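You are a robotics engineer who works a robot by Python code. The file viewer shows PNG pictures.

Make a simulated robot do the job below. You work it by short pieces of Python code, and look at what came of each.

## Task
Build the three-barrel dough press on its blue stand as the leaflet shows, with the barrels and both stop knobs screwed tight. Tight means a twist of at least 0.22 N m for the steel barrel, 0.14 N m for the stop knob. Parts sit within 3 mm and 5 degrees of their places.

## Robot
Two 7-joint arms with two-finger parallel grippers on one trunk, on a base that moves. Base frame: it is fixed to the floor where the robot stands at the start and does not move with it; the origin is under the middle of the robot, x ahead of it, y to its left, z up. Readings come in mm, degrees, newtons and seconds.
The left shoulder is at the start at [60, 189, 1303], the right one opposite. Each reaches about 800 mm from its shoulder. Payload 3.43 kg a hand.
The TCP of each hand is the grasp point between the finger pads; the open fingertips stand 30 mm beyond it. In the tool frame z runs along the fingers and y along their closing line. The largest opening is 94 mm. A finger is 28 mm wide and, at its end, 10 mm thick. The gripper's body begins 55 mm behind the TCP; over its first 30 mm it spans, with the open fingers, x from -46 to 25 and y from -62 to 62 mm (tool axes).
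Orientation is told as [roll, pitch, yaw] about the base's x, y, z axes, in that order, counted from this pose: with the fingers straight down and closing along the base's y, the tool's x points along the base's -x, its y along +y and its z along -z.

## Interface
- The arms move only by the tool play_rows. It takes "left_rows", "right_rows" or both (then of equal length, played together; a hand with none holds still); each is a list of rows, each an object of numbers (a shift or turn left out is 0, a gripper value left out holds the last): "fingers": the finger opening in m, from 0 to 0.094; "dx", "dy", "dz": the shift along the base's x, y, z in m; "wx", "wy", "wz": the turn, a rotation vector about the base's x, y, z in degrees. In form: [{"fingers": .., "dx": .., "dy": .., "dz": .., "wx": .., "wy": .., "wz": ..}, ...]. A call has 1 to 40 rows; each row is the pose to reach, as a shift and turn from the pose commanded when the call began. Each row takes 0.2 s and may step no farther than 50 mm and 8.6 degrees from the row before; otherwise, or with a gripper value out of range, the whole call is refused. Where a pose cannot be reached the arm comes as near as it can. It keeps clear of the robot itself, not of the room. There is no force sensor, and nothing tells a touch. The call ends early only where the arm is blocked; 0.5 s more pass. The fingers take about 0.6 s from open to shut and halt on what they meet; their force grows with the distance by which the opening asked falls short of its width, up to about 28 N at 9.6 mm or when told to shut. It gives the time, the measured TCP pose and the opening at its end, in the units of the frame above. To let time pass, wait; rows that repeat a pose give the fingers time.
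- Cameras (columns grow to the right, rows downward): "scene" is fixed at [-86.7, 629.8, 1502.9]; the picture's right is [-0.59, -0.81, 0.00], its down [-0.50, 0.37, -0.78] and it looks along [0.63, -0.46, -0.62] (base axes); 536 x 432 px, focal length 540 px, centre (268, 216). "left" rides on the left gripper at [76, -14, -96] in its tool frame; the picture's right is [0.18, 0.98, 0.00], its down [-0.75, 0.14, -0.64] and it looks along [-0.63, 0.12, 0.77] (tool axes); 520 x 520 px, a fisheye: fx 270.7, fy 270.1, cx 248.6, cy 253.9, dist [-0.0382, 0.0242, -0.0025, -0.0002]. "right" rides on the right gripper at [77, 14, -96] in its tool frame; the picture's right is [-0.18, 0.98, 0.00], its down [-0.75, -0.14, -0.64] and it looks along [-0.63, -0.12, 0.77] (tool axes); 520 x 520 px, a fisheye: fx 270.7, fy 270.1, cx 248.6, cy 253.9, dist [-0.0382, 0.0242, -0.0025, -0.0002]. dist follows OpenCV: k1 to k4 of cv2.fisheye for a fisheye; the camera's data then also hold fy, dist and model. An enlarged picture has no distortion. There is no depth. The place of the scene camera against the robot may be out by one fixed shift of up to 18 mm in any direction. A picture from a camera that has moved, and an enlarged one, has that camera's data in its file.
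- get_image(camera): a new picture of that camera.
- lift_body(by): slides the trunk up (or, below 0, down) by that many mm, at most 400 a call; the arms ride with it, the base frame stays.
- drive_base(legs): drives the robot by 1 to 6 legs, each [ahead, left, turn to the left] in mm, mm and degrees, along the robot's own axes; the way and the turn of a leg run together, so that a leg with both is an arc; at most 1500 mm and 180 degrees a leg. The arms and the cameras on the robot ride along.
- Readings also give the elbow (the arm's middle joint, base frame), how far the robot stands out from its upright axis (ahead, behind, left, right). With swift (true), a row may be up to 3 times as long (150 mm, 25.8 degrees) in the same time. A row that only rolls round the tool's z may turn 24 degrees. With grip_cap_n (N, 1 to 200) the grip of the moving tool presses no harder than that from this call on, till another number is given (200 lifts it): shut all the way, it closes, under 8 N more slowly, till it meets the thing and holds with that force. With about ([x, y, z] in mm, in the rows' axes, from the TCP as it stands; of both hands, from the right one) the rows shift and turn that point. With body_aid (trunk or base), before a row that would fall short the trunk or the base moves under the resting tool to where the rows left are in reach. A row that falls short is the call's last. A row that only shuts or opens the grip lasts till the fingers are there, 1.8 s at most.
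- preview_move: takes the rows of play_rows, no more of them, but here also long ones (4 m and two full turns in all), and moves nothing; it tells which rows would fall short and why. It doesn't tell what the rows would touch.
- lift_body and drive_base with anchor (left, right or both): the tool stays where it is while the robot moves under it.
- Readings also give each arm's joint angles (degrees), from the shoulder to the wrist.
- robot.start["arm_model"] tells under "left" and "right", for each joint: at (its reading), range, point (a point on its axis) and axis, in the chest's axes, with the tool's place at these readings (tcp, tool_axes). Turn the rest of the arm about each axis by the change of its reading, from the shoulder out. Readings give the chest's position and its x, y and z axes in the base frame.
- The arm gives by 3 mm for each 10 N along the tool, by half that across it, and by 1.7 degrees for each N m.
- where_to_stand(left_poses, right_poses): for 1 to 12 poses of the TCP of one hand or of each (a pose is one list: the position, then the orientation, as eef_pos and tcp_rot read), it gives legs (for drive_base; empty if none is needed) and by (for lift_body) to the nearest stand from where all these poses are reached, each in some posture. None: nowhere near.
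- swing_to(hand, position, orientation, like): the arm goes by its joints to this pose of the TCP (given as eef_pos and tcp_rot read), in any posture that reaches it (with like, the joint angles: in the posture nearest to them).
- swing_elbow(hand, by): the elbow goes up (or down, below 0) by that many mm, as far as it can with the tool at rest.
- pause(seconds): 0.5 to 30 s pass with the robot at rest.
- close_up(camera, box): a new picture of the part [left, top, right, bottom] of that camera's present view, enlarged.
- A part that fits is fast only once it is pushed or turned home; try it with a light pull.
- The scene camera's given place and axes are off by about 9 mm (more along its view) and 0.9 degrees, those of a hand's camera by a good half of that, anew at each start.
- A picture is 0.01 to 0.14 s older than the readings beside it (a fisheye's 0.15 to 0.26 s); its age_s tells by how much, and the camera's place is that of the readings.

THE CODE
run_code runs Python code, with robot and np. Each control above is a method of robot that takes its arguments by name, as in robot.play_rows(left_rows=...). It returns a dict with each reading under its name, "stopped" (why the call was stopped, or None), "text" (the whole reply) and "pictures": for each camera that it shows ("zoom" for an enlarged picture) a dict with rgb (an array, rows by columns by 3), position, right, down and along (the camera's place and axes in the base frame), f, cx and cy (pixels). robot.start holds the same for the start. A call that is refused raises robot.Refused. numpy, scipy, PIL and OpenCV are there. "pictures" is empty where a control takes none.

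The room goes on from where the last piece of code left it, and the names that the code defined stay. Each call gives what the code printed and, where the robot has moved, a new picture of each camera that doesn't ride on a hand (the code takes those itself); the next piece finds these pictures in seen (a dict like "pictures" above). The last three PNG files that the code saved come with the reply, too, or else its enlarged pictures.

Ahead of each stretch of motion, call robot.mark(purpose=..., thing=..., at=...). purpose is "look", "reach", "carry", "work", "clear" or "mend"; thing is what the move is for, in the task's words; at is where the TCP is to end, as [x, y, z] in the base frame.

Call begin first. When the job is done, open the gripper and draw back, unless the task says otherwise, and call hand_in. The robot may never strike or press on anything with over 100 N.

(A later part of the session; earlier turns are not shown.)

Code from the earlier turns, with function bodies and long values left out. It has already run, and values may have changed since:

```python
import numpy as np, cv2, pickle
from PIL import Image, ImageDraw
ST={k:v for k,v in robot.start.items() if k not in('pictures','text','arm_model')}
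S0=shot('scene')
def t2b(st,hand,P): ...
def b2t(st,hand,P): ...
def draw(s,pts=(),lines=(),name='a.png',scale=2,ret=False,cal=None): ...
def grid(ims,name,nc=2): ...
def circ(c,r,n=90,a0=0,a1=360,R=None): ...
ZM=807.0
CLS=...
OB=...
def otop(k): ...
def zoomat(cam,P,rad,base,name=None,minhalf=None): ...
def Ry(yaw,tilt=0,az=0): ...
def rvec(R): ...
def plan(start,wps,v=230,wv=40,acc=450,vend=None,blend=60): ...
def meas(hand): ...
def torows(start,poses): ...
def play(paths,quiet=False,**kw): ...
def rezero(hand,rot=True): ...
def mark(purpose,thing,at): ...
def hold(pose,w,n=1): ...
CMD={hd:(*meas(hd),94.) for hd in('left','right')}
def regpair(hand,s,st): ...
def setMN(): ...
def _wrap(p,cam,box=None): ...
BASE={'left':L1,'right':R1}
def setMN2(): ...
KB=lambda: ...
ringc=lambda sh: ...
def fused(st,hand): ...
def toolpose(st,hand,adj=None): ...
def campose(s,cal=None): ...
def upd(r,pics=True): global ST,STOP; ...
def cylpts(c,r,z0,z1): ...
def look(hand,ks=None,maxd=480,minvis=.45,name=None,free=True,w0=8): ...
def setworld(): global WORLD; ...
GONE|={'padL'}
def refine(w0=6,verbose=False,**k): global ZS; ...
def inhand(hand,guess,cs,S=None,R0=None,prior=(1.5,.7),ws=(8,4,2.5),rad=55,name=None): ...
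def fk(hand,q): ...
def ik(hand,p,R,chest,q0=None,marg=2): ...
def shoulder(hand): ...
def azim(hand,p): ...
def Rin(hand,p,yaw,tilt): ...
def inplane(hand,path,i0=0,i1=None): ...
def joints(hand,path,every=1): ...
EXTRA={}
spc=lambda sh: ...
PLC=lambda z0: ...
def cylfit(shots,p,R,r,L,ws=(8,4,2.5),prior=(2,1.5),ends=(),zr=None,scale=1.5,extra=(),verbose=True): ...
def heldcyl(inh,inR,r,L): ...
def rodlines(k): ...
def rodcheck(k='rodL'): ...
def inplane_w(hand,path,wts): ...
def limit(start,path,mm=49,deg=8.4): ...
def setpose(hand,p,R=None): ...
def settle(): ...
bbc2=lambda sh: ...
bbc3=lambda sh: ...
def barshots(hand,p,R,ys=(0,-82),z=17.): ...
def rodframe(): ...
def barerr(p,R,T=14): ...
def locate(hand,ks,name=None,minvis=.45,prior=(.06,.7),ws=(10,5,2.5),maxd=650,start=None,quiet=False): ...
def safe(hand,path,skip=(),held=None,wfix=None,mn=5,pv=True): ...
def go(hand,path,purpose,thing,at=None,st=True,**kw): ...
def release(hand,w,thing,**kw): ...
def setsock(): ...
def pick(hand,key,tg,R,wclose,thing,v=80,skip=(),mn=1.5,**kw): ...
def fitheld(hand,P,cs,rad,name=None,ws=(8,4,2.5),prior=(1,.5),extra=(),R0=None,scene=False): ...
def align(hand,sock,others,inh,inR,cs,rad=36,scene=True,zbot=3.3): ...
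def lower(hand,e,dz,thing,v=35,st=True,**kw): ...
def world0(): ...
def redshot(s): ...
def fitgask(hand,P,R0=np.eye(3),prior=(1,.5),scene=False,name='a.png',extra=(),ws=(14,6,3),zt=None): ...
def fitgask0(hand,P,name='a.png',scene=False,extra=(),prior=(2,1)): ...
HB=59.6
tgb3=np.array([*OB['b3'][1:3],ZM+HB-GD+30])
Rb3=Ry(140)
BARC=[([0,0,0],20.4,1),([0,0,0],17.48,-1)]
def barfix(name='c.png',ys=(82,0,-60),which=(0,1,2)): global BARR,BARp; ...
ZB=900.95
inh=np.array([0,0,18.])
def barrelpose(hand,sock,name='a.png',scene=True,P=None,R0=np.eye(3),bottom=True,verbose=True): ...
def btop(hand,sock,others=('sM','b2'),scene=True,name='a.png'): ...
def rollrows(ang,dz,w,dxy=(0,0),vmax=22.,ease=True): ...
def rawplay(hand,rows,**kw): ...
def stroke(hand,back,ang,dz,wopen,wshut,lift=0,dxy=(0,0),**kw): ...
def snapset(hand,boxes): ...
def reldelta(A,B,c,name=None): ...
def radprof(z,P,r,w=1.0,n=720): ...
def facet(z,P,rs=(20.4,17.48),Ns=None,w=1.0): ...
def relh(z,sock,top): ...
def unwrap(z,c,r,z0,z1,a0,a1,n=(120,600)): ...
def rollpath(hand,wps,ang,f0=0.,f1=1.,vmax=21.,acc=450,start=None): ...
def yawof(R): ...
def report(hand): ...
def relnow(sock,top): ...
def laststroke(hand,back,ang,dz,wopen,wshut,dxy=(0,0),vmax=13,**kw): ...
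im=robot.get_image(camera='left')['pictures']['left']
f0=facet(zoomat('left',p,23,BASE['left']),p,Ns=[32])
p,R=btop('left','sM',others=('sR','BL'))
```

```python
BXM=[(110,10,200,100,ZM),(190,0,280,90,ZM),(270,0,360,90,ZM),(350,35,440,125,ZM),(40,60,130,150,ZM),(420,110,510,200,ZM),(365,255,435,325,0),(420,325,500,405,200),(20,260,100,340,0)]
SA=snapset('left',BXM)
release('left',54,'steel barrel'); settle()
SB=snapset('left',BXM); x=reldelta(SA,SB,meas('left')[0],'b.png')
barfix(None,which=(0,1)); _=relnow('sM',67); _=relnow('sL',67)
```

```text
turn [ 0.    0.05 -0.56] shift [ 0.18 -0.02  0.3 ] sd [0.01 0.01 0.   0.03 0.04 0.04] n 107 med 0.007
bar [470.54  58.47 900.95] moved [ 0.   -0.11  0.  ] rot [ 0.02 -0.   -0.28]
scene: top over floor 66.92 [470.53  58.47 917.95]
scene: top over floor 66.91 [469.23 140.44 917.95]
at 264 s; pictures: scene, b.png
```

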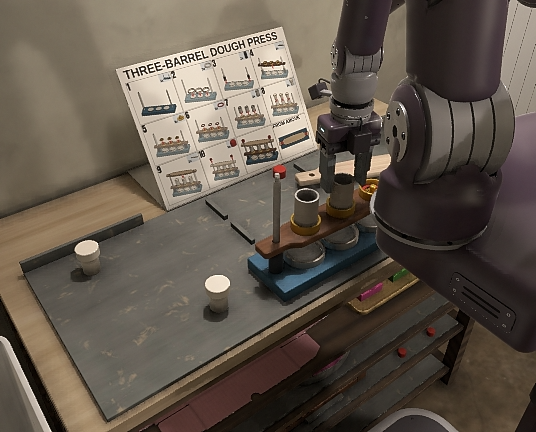

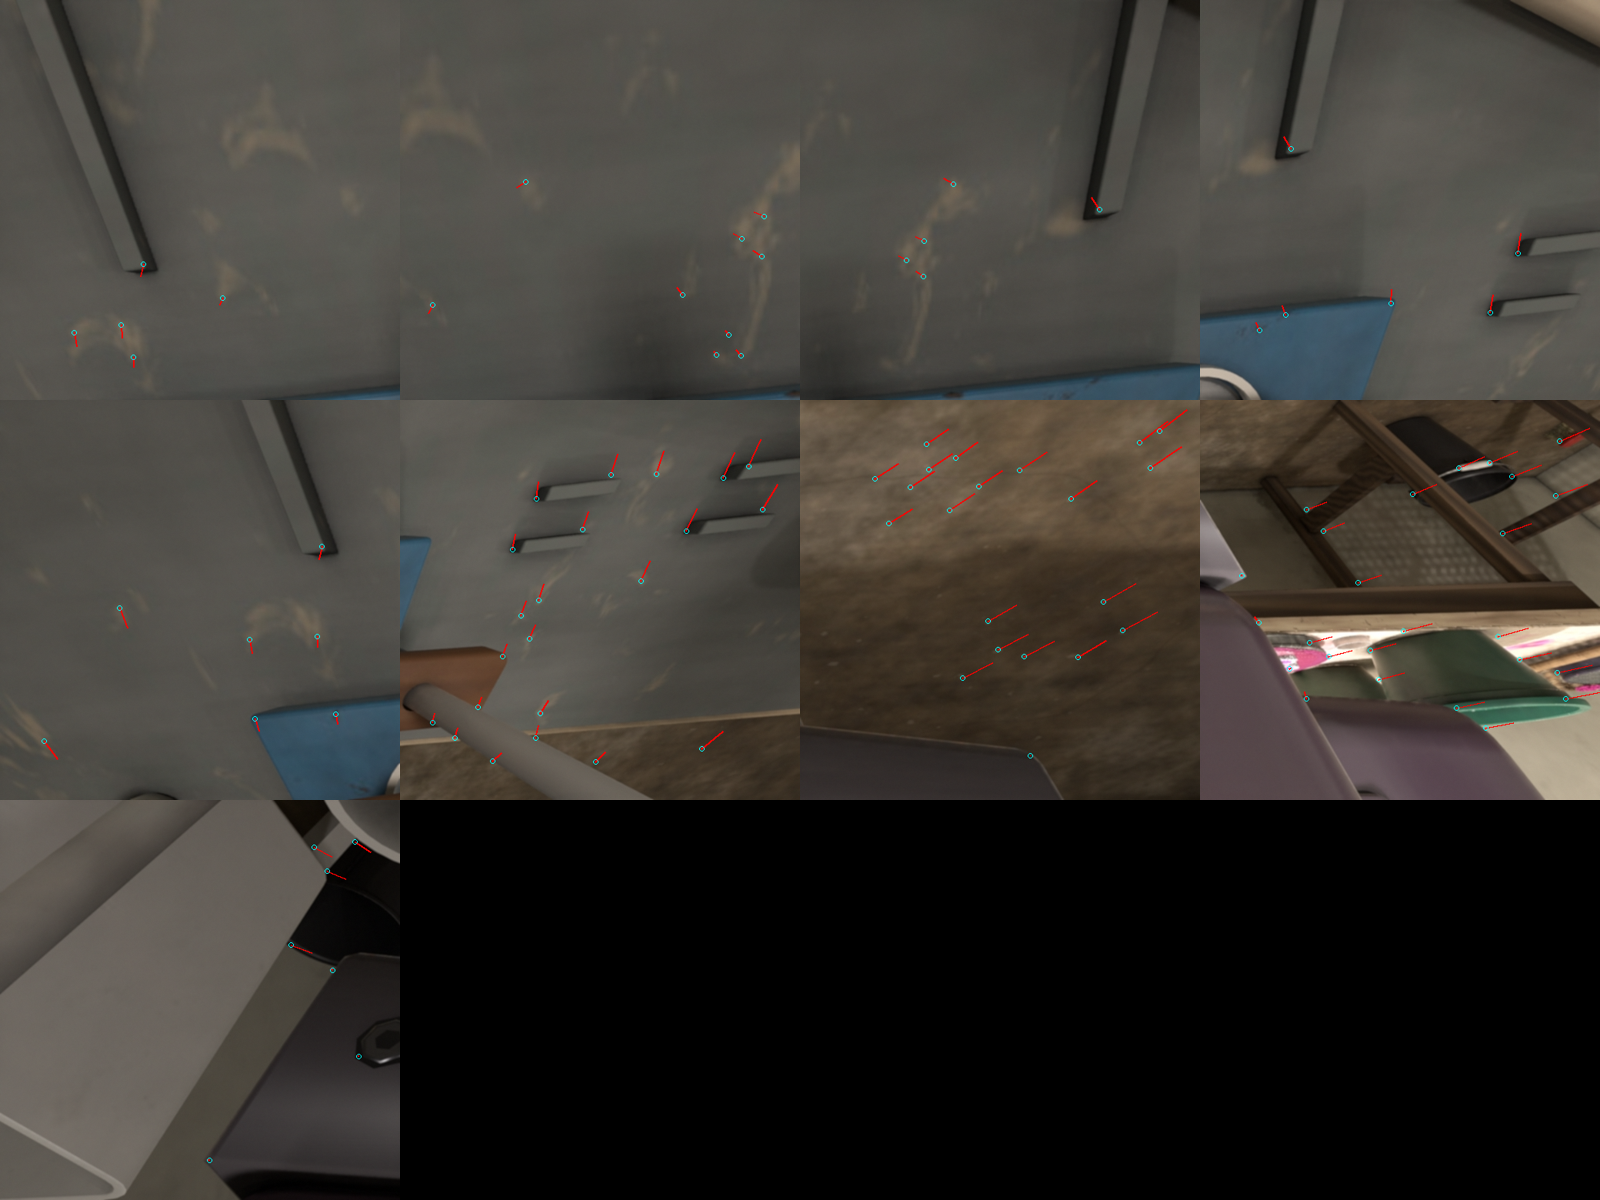

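```python
EXTRA['B2']=('c',list(OB['sM'][1:3]),21,901,968); setworld()
for k,s in(('BL','sL'),('BM','sM')): OB[k]=['bar',OB[s][1],OB[s][2],ZB+66.92-ZM-CLS['bar'][0][1]]
_=locate('right',['b3','k1','k2','pl3'],'a.png',minvis=.3)
HP=54.5; tgp1=np.array([*OB['pl1'][1:3],ZM+HP+18]); Rp=Ry(-135)
c=CMD['left'][0]
PL=plan(CMD['left'],[dict(p=np.r_[c[:2],1022],b=14,w=54),dict(p=[545,150,1025],R=Ry(-170),b=60),dict(p=[545,275,990],R=Ry(-145),b=55),dict(p=tgp1+[0,0,66],R=Rp,b=20),dict(p=tgp1+[0,0,36],R=Rp)])
safe('left',PL,mn=2); joints('left',PL,3)
```

```text
right adj [ 0.01  0.01  0.   -0.8   0.45  0.15] vs aim [-1.5  -0.32 -0.74] [ 0.41  0.01 -0.09] [('b3', 48, 0.22), ('b3', 69, 0.27)]
13 rows [(6.0, ('B2', 'fing'), 1), (21.6, ('B1', 'fing'), 1), (22.0, ('BL', 'fing'), 1), (24.3, ('pl1', 'fing'), 13)]
(0, [-26, 15, 38, 111, 0, 16, -168], 0.0)
(3, [-15, 14, 34, 109, 0, 23, -166], 0.0)
(6, [3, 19, 33, 103, 0, 24, -162], 0.0)
(9, [20, 22, 38, 104, 0, 16, -160], 0.0)
(12, [26, 27, 43, 103, 0, 6, -161], 0.0)
at 264 s; pictures: scene, a.png
```

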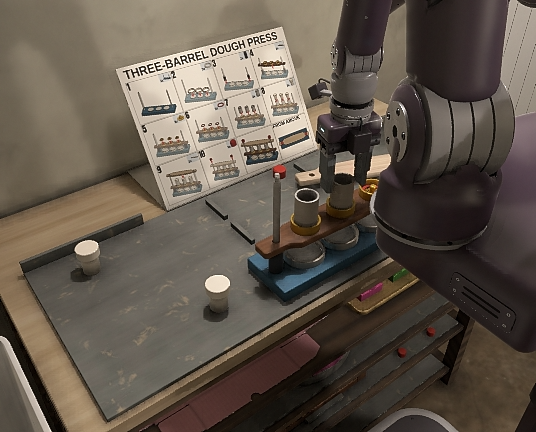

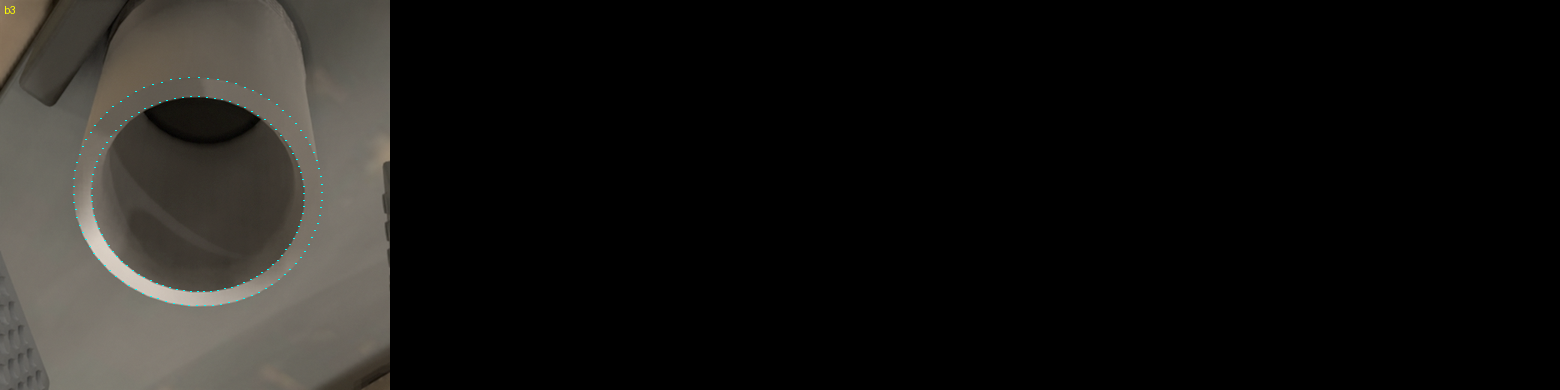

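```python
print(robot.preview_move(left_rows=torows(CMD['left'],limit(CMD['left'],PL+[(tgp1,Rp,54)])))['text'])
rezero('right',rot=True); c=CMD['right'][0]
PR=plan(CMD['right'],[dict(p=tgb3+[0,0,20],R=Rb3,b=8,v=70),dict(p=tgb3,v=70)],acc=250); safe('right',PR,skip=('b3',),mn=1.5,pv=False)
PLl=limit(CMD['left'],PL); n=len(PLl)
PR=[CMD['right']]*max(0,n-len(PR)-5)+PR+hold(PR[-1],28,5); print(n,len(PR))
mark('reach','steel barrel',tgb3)
play({'left':PLl,'right':PR},quiet=True); settle(); report('left'); report('right')
setpose('right',tgb3); GONE.add('b3'); setworld()
p,R,_=fitheld('right',t2b(ST,'right',inh),BARC,30,'a.png',prior=(1,.3))
print('in hand',b2t(ST,'right',p),p-otop('b3'))
```

```text
every row is in reach
4 rows [(21.6, ('fenceR', 'fing'), 4), (47.6, ('mat', 'fing'), 4), (91.4, ('leaflet', 'body'), 4), (106.6, ('fenceR', 'body'), 4)]
13 13
left t 267.5 w 54.6 err [-1.93  3.03 -1.02] [ 0.16 -0.06  0.11] j [26.3, 27.8, 42.4, 103.8, -1.4, 5.8, -159.8]
right t 267.5 w 39.9 err [1.35 0.21 0.6 ] [ 0.02 -0.25 -0.09] j [2.7, 70.1, 20.6, 39.9, 0.1, 49.1, -142.7]
p [ 739.65 -212.76  868.25] eul [-0.12 -0.    0.  ] shape [] sd [0.11 0.17 0.29 0.24 0.26 0.3 ]
[('r', 0, 16, 0.27), ('r', 1, 46, 0.2)]
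in hand [-0.37  0.02 18.74] [-0.21  0.23 -0.68]
at 267 s; pictures: scene, a.png
```

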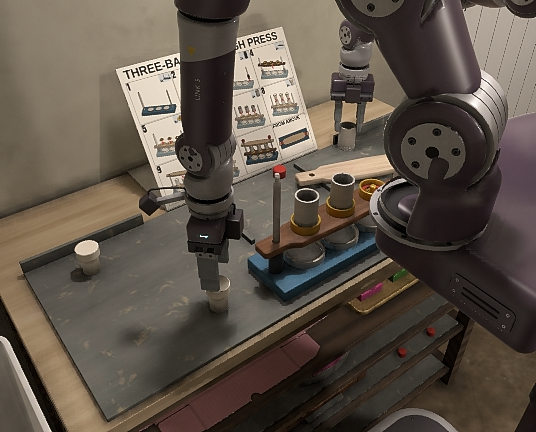

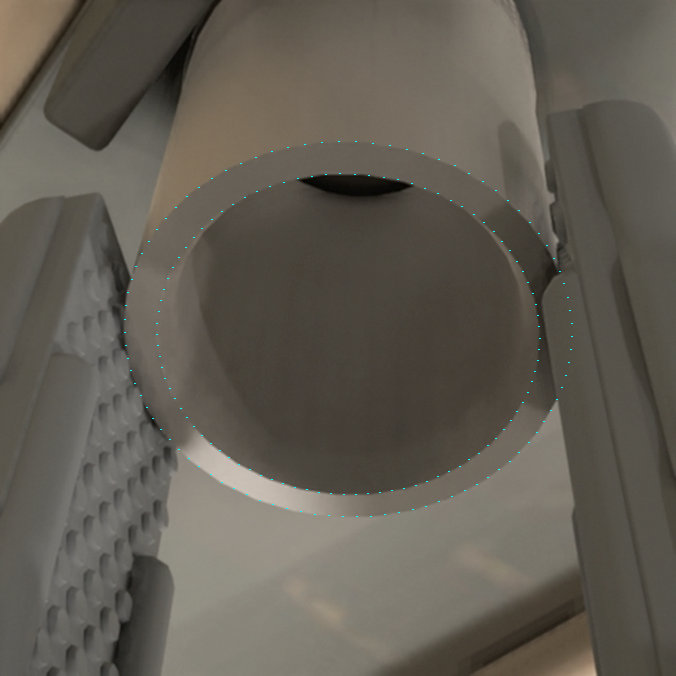

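```python
barfix(None,which=(0,1))
c=CMD['right'][0]; sR=np.array([*OB['sR'][1:3],ZB+17+HB+18.6+7.5]); R3=Ry(197)
path=plan(CMD['right'],[dict(p=np.r_[c[:2]+[-6,3],945],b=40),dict(p=[570,-50,1035],R=Ry(185),b=60),dict(p=sR+[0,0,20],R=R3,b=16),dict(p=sR+[-1.3,0,0],R=R3,v=80)])
safe('right',path,skip=('mat',),held=heldcyl(inh,np.diag([1,-1,-1.]),21,HB),mn=4); joints('right',path,4)
go('right',path,'carry','steel barrel',sR-[0,0,11])
locate('right',['sM','sR','BM'],'b.png',minvis=.25)
p,R=barrelpose('right','sR'); print('top',p-otop('sR'),'bottom',p-R[:,2]*HB-otop('sR'),np.degrees(R[:2,2]),'in hand',b2t(ST,'right',p))
```

```text
bar [470.57  58.43 900.95] moved [ 0.03 -0.04  0.  ] rot [-0.01 -0.   -0.3 ]
13 rows [(3.4, ('fenceR', 'held'), 0), (8.1, ('sR', 'held'), 13), (21.7, ('rodR', 'fing'), 10), (22.8, ('rodR', 'body'), 13)]
Traceback (most recent call last):
  File "code124", line 4, in <module>
    safe('right',path,skip=('mat',),held=heldcyl(inh,np.diag([1,-1,-1.]),21,HB),mn=4); joints('right',path,4)
    ~~~~^^^^^^^^^^^^^^^^^^^^^^^^^^^^^^^^^^^^^^^^^^^^^^^^^^^^^^^^^^^^^^^^^^^^^^^^^^^^^
  File "code68", line 34, in safe
    c=clear(hand,D,skip,held,4); print(len(path),'rows',[(d,k,round(i/3)) for d,k,i in c]); assert c[0][0]>=mn,'too close'
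                                                                                                   ^^^^^^^^^^^
AssertionError: too close
at 267 s; pictures: 1139_zoom.png, 1140_zoom.png, 1141_zoom.png
```

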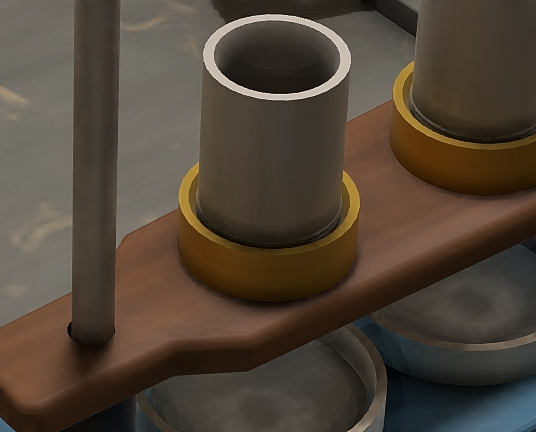

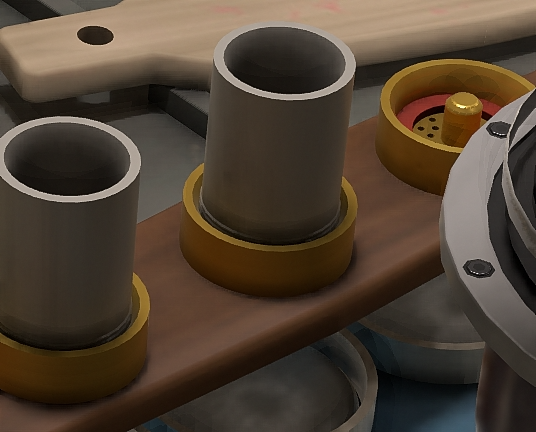

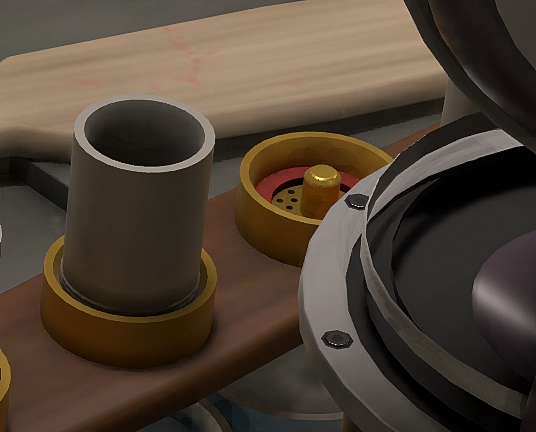

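```python
path=plan(CMD['right'],[dict(p=np.r_[c[:2],950],b=35),dict(p=[570,-50,1035],R=Ry(185),b=60),dict(p=sR+[0,0,20],R=R3,b=16),dict(p=sR+[-1.3,0,0],R=R3,v=80)])
safe('right',path,skip=('mat',),held=heldcyl(inh,np.diag([1,-1,-1.]),21,HB),mn=3); joints('right',path,4)
go('right',path,'carry','steel barrel',sR-[0,0,11])
locate('right',['sM','sR','BM'],'b.png',minvis=.25)
p,R=barrelpose('right','sR'); print('top',p-otop('sR'),'bottom',p-R[:,2]*HB-otop('sR'),np.degrees(R[:2,2]),'in hand',b2t(ST,'right',p))
```

```text
13 rows [(3.1, ('fenceR', 'held'), 1), (8.1, ('sR', 'held'), 13), (21.7, ('rodR', 'fing'), 10), (22.8, ('rodR', 'body'), 13)]
(0, [3, 70, 20, 40, 0, 50, -143], 0.0)
(4, [-5, 40, 32, 66, 0, 42, -153], 0.0)
(8, [-23, 15, 41, 90, 0, 34, -165], 0.0)
(12, [-32, 9, 47, 100, 0, 23, -165], 0.0)
right t 271.0 w 39.9 err [0.78 0.98 2.02] [-0.12 -0.21 -0.11] j [-31.7, 8.7, 46.4, 101.5, -0.5, 23.2, -164.7]
right adj [-0.05  0.01  0.03 -0.28 -0.75  0.17] vs aim [0.49 0.23 2.18] [-0.17 -0.2  -0.08] [('sM', 49, 0.24), ('sR', 49, 0.34), ('BM', 72, 0.13), ('BM', 72, 0.15)]
p [470.68 -23.46 986.99] eul [-0.31 -0.02  0.  ] shape [] sd [0.07 0.06 0.1  0.24 0.2  0.3 ]
[('r', 0, 46, 0.18), ('r', 1, 52, 0.3), ('s', 0, 19, 0.35), ('s', 1, 21, 0.51)]
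top [470.69 -23.42 986.99] axis deg [-0.34  0.78] sd [0.14 0.12 0.15 0.23 0.28] [('r', 'l', 30, 0.41), ('r', 'l', 30, 0.52), ('s', 'l', 30, 0.27), ('s', 'l', 24, 0.12)]
top [-1.19  0.14 69.04] bottom [-0.84 -0.67  9.44] [-0.34  0.78] in hand [-0.44 -0.09 18.85]
at 271 s; pictures: scene, b.png, a.png
```

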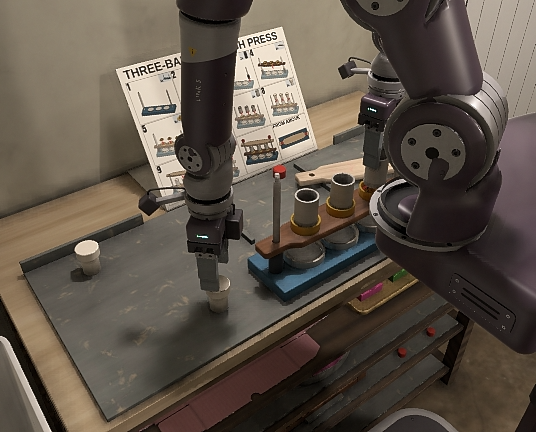

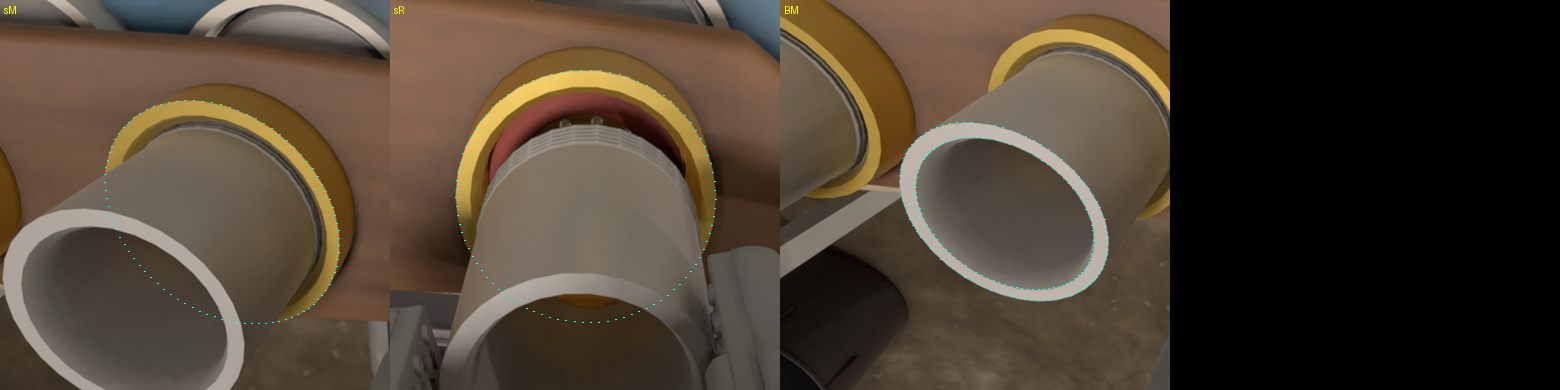

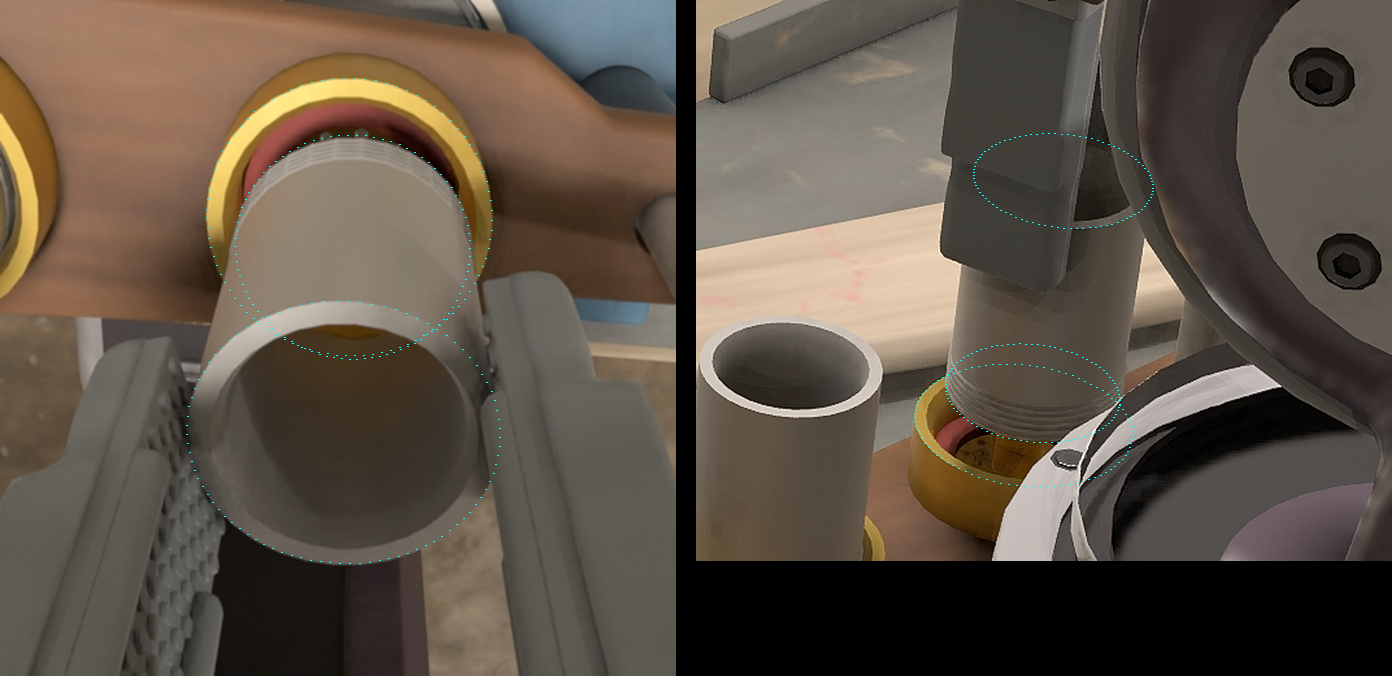

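```python
lower('right',np.array([-1.0,-.1]),14.4,'steel barrel')
p,R=btop('right','sR',others=('sM','BM'))
```

```text
right t 272.4 w 39.6 err [1.07 0.39 4.08] [ 0.   -0.26 -0.04] j [-31.5, 10.8, 47.3, 100.4, -0.3, 21.3, -165.1]
top over floor 72.98 bottom under rim 3.62 off axis [-0.05  0.08] tilt [ 0.04 -0.06] in hand [-0.63 -0.04 19.05] hand-aim [0.77 0.13 3.73] [-0.03 -0.27 -0.03]
at 272 s; pictures: scene, a.png
```

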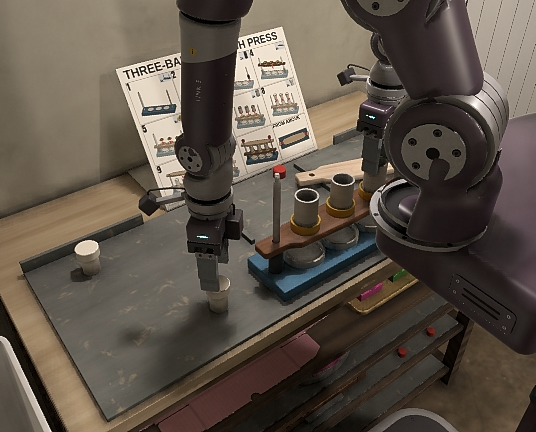

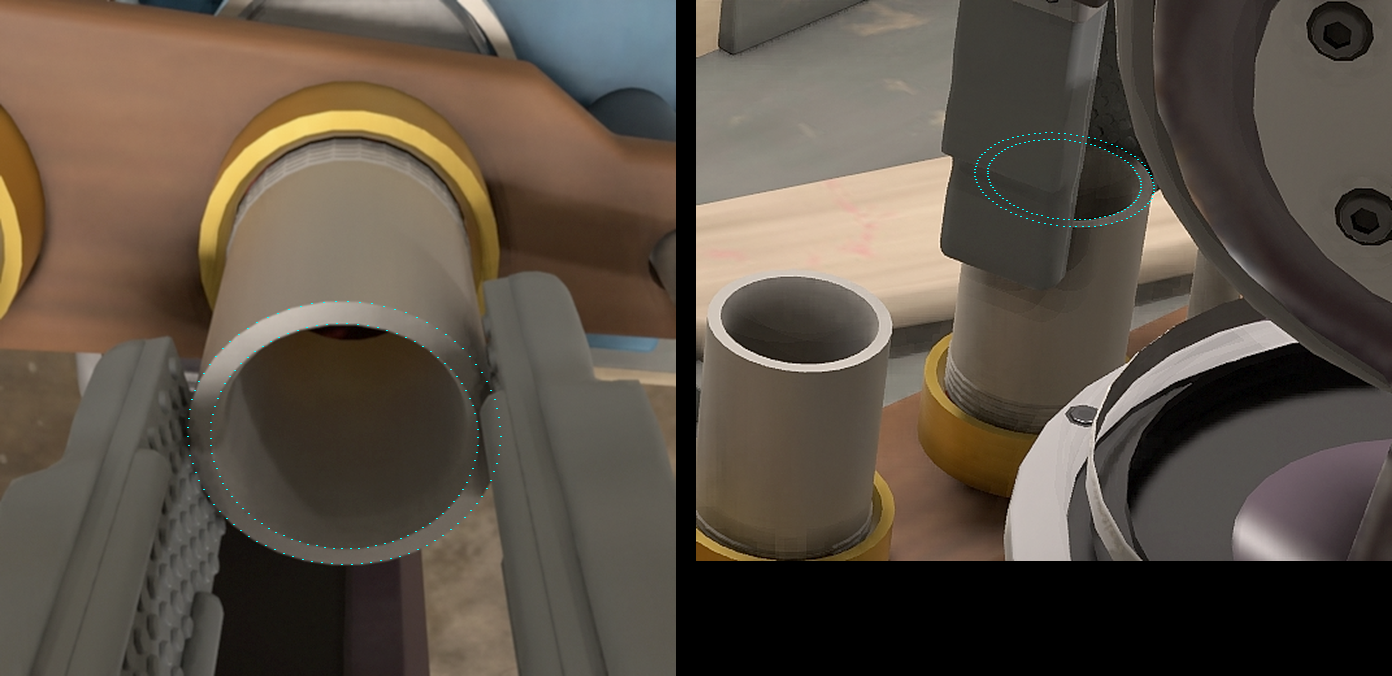

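```python
mark('work','steel barrel',CMD['right'][0]+[0,0,-.5])
rawplay('right',rollrows(-333,-.5,28)); settle(); report('right')
barfix(None,which=(0,1)); p,R=btop('right','sR',others=('sM','BM'))
```

```text
right t 276.7 w 39.7 err [1.54 0.56 2.69] [0.12 0.15 0.14] j [-31.4, 12.5, 45.2, 101.6, 0.4, 20.7, 166.9]
bar [470.83  58.59 900.95] moved [0.26 0.15 0.  ] rot [-0.05  0.03 -0.27]
top over floor 71.32 bottom under rim 5.28 off axis [0.1  0.02] tilt [-0.24  0.05] in hand [-0.2   0.02 18.56] hand-aim [0.84 0.18 2.09] [0.15 0.04 0.23]
at 277 s; pictures: scene, a.png
```

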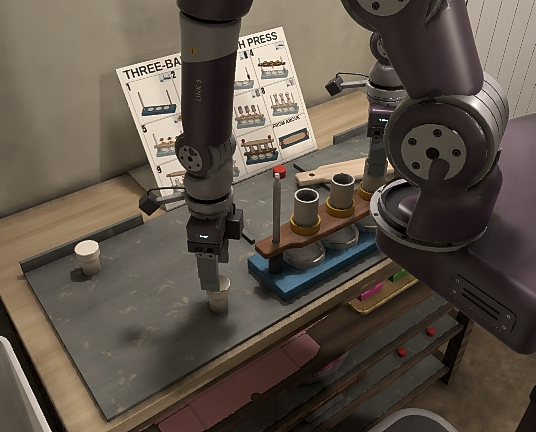

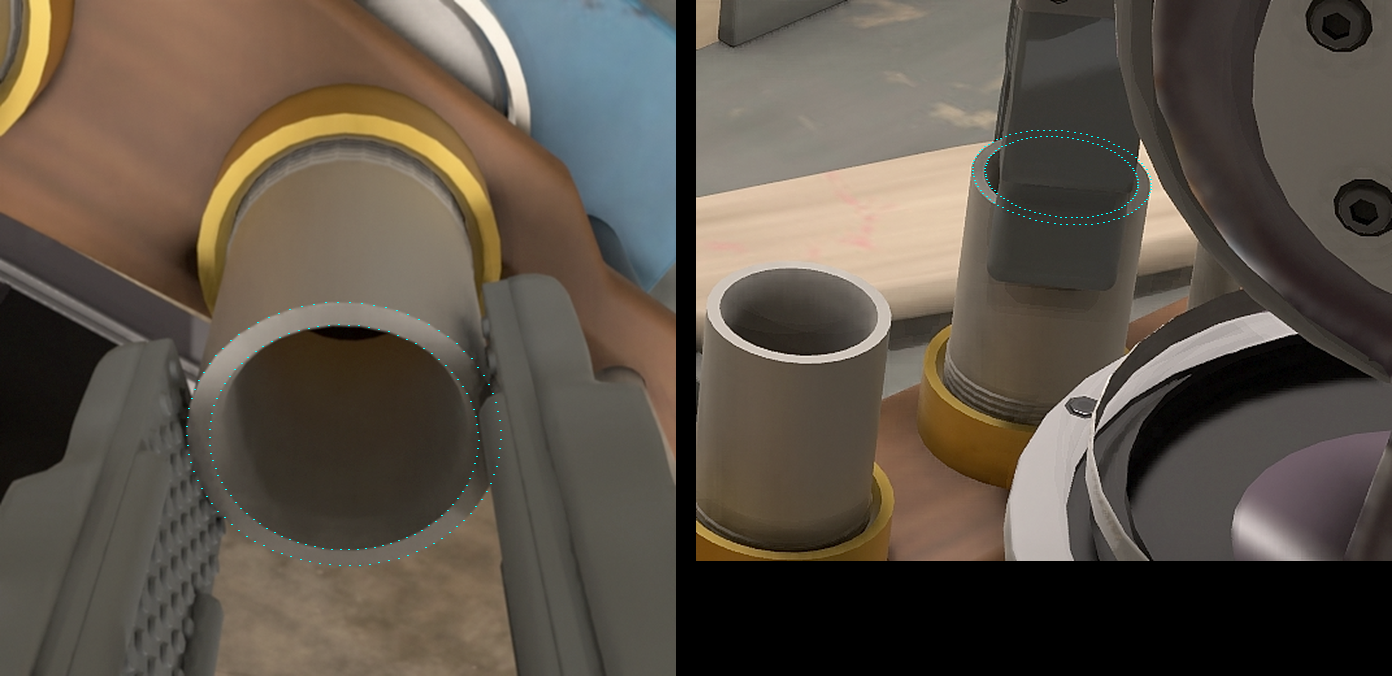

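```python
mark('work','steel barrel',CMD['right'][0]+[0,0,-1.8])
stroke('right',335,335,-1.8,50,28); settle(); report('right')
barfix(None,which=(0,1)); p,R=btop('right','sR',others=('sM','BM')); _=relnow('sR',69.3)
```

```text
right t 285.8 w 39.7 err [ 0.84 -0.05  1.35] [-0.   -0.27 -0.03] j [-31.7, 14.6, 42.4, 104.0, -0.5, 18.8, 168.2]
bar [470.55  58.49 900.95] moved [-0.28 -0.1   0.  ] rot [-0.04 -0.02 -0.25]
top over floor 69.30 bottom under rim 7.30 off axis [-0.06  0.12] tilt [-0.17  0.11] in hand [-0.    0.02 17.73] hand-aim [0.21 0.1  1.04] [-0.03 -0.24 -0.03]
scene: top over floor 69.22 [471.95 -23.46 917.95]
at 286 s; pictures: scene, a.png
```

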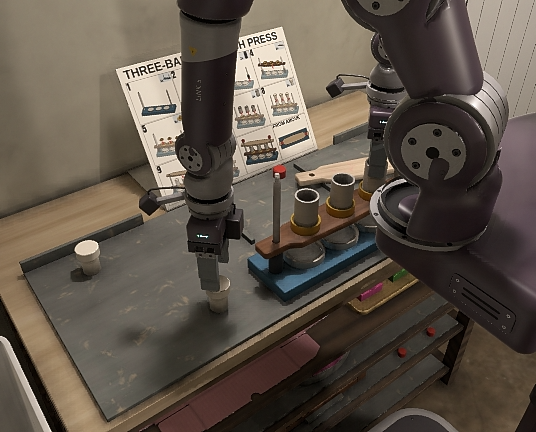

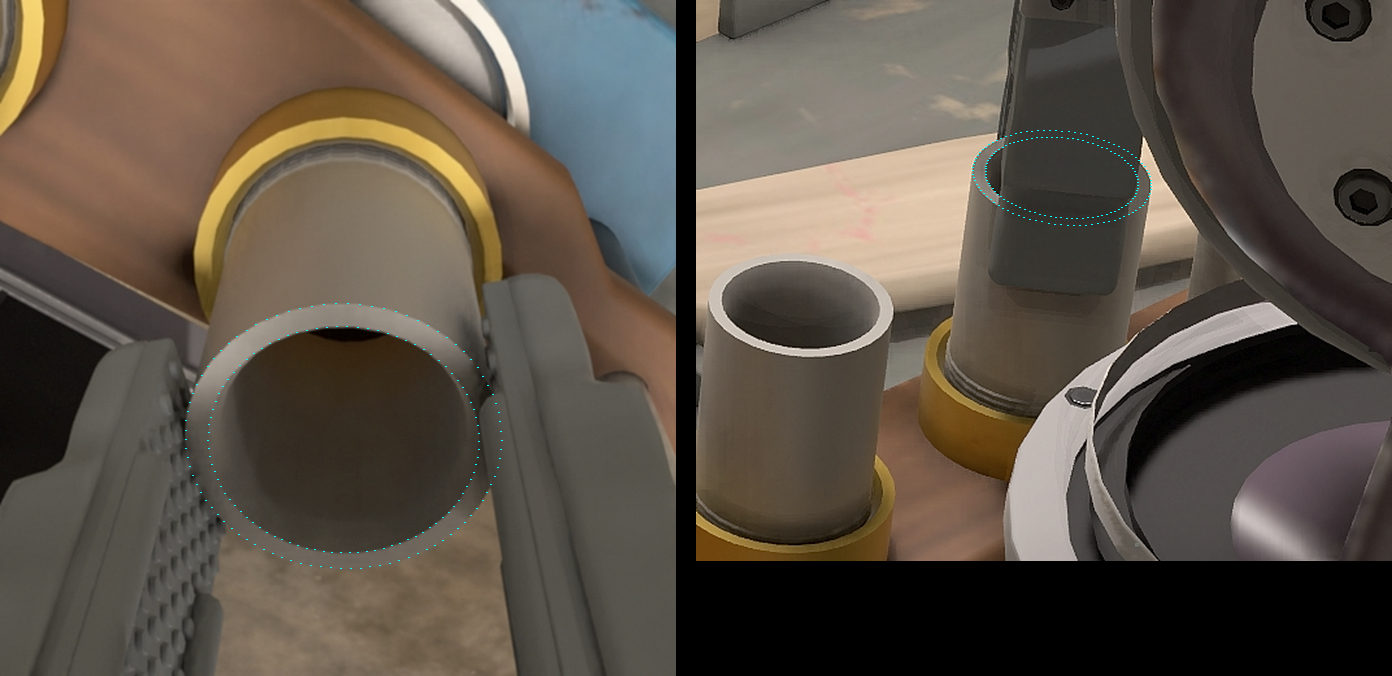

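```python
mark('work','steel barrel',CMD['right'][0]+[0,0,-2])
stroke('right',335,335,-1.7,50,28); settle(); report('right')
barfix(None,which=(0,1)); p,R=btop('right','sR',others=('sM','BM'),name=None); h=relnow('sR',67.4)[1]
assert 67.1<h<67.7
ang=(h-66.92)*180+92; print('last',ang)
laststroke('right',ang+25,ang,-.3,50,28); report('right')
barfix(None,which=(0,1)); p,R=btop('right','sR',others=('sM','BM')); _=relnow('sR',67); rodcheck()
print(facet(zoomat('right',p,23,BASE['right']),p,Ns=[32]))
```

```text
right t 294.8 w 39.7 err [2.24 0.71 0.11] [ 0.02  0.12 -0.1 ] j [-31.3, 16.7, 39.9, 105.2, 0.3, 18.2, 167.2]
bar [471.24  58.37 900.95] moved [ 0.69 -0.12  0.  ] rot [-0.09  0.02 -0.16]
top over floor 67.81 bottom under rim 8.79 off axis [0.02 0.  ] tilt [0.04 0.32] in hand [ 0.1  -0.07 17.19] hand-aim [ 1.17 -0.29  0.7 ] [ 0.04  0.03 -0.01]
scene: top over floor 67.35 [472.93 -23.6  917.95]
last 169.25336341882354
lag at end [0.14 0.09 0.28]
lag at rest [0.16 0.02 0.27]
right t 302.2 w 40.4 err [1.67 0.83 1.01] [0.16 0.02 0.27] j [-31.3, 16.5, 39.1, 106.0, 0.7, 18.3, 141.4]
bar [470.73  58.36 900.95] moved [-0.51 -0.    0.  ] rot [-0.05  0.05 -0.28]
top over floor 67.07 bottom under rim 9.53 off axis [-0.06  0.11] tilt [0.07 0.21] in hand [-0.12  0.02 17.97] hand-aim [0.43 0.02 1.04] [ 0.13 -0.06  0.35]
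scene: top over floor 66.93 [472.03 -23.61 917.95]
rodL tip moved [-0.15  0.01]
{32: (np.float64(0.036), np.float64(9.65))}
at 302 s; pictures: scene, a.png
```

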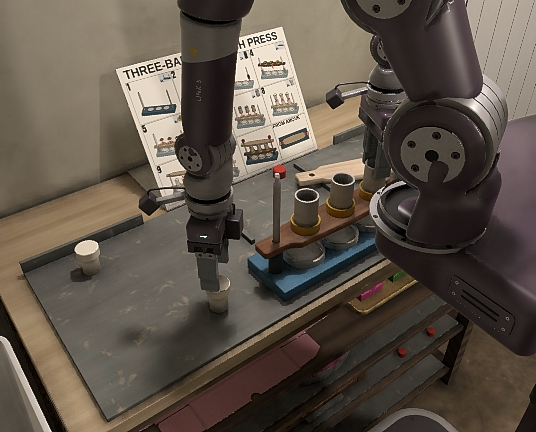

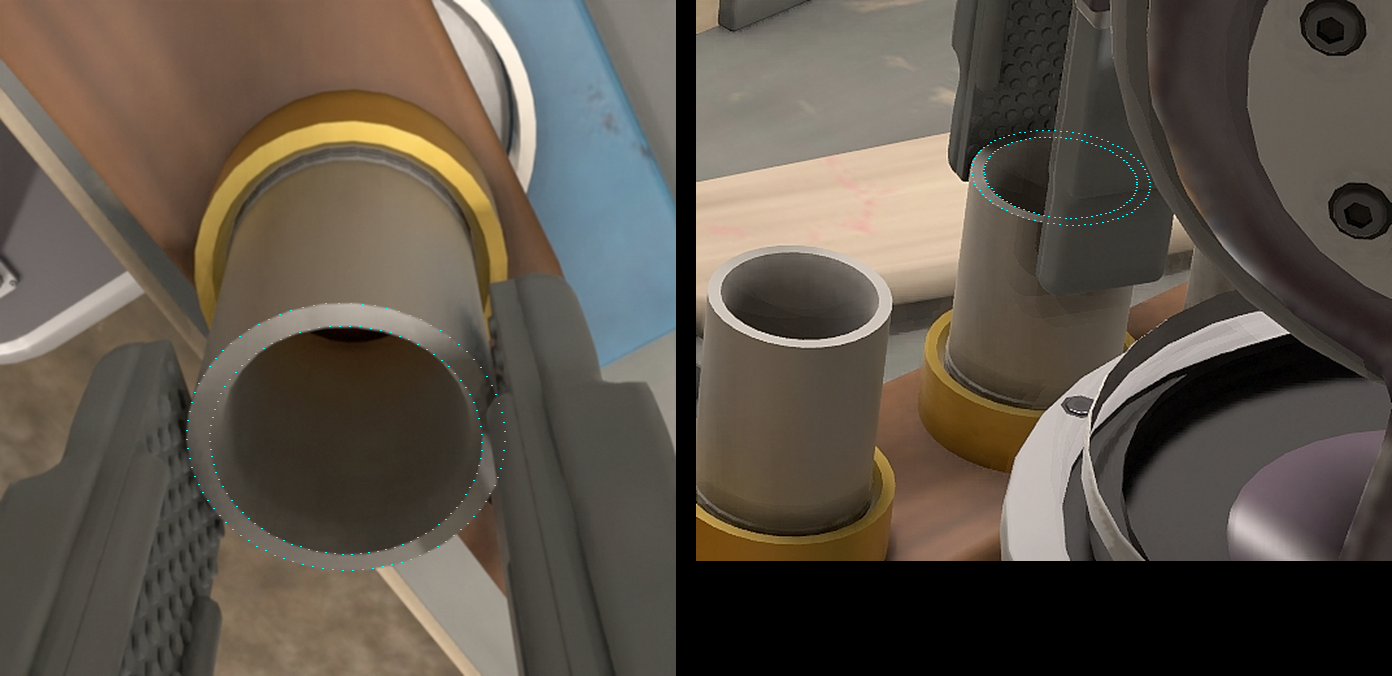

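```python
mark('work','steel barrel',CMD['right'][0])
rawplay('right',rollrows(-17,0,28,vmax=8)); print('lag at end',rvec(fused(ST,'right')[0]@CMD['right'][1].T)); settle(); report('right')
barfix(None,which=(0,1)); p,R=btop('right','sR',others=('sM','BM'),name=None); _=relnow('sR',67); rodcheck()
print(facet(zoomat('right',p,23,BASE['right']),p,Ns=[32]))
BXR=[(110,10,200,100,ZM),(190,0,280,90,ZM),(270,0,360,90,ZM),(350,35,440,125,ZM),(420,110,510,200,ZM),(430,200,520,290,ZM),(10,150,100,240,0),(20,240,110,330,0),(90,230,170,310,0)]
SA=snapset('right',BXR)
Image.fromarray(robot.get_image(camera='right')['pictures']['right']['rgb']).resize((780,780)).save('b.png')
```

```text
lag at end [ 0.13 -0.1   0.92]
right t 303.8 w 40.1 err [1.97 0.43 1.35] [ 0.27 -0.07  0.64] j [-31.4, 16.5, 39.1, 106.1, 0.4, 18.0, 158.4]
bar [470.75  58.19 900.95] moved [ 0.03 -0.17  0.  ] rot [-0.04  0.04 -0.27]
top over floor 67.17 bottom under rim 9.43 off axis [-0.09  0.08] tilt [0.09 0.17] in hand [-0.37 -0.05 17.9 ] hand-aim [ 0.65 -0.06  1.07] [ 0.21 -0.12  0.74]
scene: top over floor 66.91 [472.14 -23.8  917.95]
rodL tip moved [-0.14  0.02]
{32: (np.float64(0.032), np.float64(9.99))}
at 304 s; pictures: scene, b.png
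```

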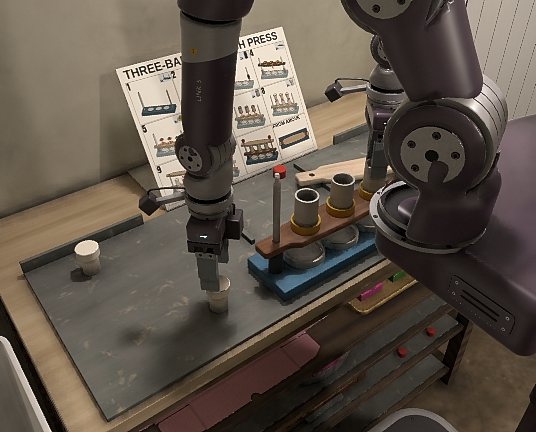

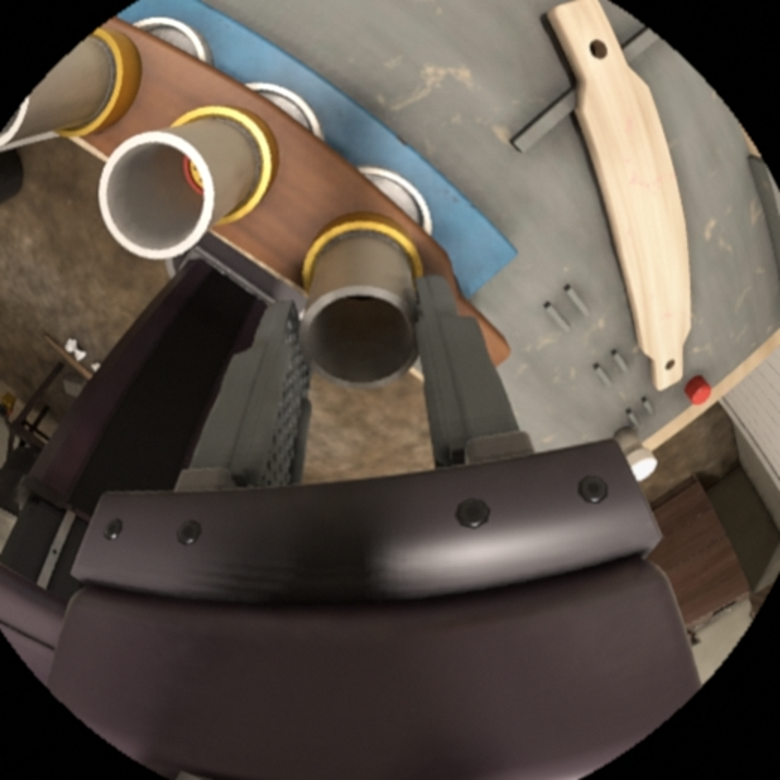

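```python
release('right',54,'steel barrel'); settle()
SB=snapset('right',BXR); x=reldelta(SA,SB,meas('right')[0],None)
barfix(None,which=(0,1)); 
EXTRA['B3']=('c',list(OB['sR'][1:3]),21,901,968); setworld()
for k,s in(('BL','sL'),('BM','sM'),('BR','sR')): OB[k]=['bar',OB[s][1],OB[s][2],ZB+66.92-ZM-CLS['bar'][0][1]]
_=locate('left',['pl1','pl2','rodL','sL','BL'],'a.png',minvis=.3)
zs=[zoomat('scene',otop('pl1')-[0,0,27],40,S0),zoomat('scene',otop('pl2')-[0,0,27],40,S0),zoomat('left',otop('pl1')-[0,0,20],40,BASE['left'])]
grid([draw(z,lines=[circ(otop(k),20.3),circ(otop(k)-[0,0,15],20.3),circ(otop(k)-[0,0,54.3],16.5)],ret=True,scale=1.2) for z,k in zip(zs,('pl1','pl2','pl1'))],'b.png',3)
```

```text
turn [-0.09  0.04 -0.65] shift [-0.46  0.78  0.35] sd [0.01 0.01 0.01 0.03 0.05 0.04] n 81 med 0.007
bar [470.73  58.2  900.95] moved [-0.03  0.01  0.  ] rot [-0.04  0.02 -0.26]
left adj [-0.01  0.    0.    0.22 -0.08  1.55] vs aim [-0.57  3.39 -0.38] [0.17 0.05 0.18] [('pl1', 55, 0.63)]
at 305 s; pictures: scene, a.png, b.png
```

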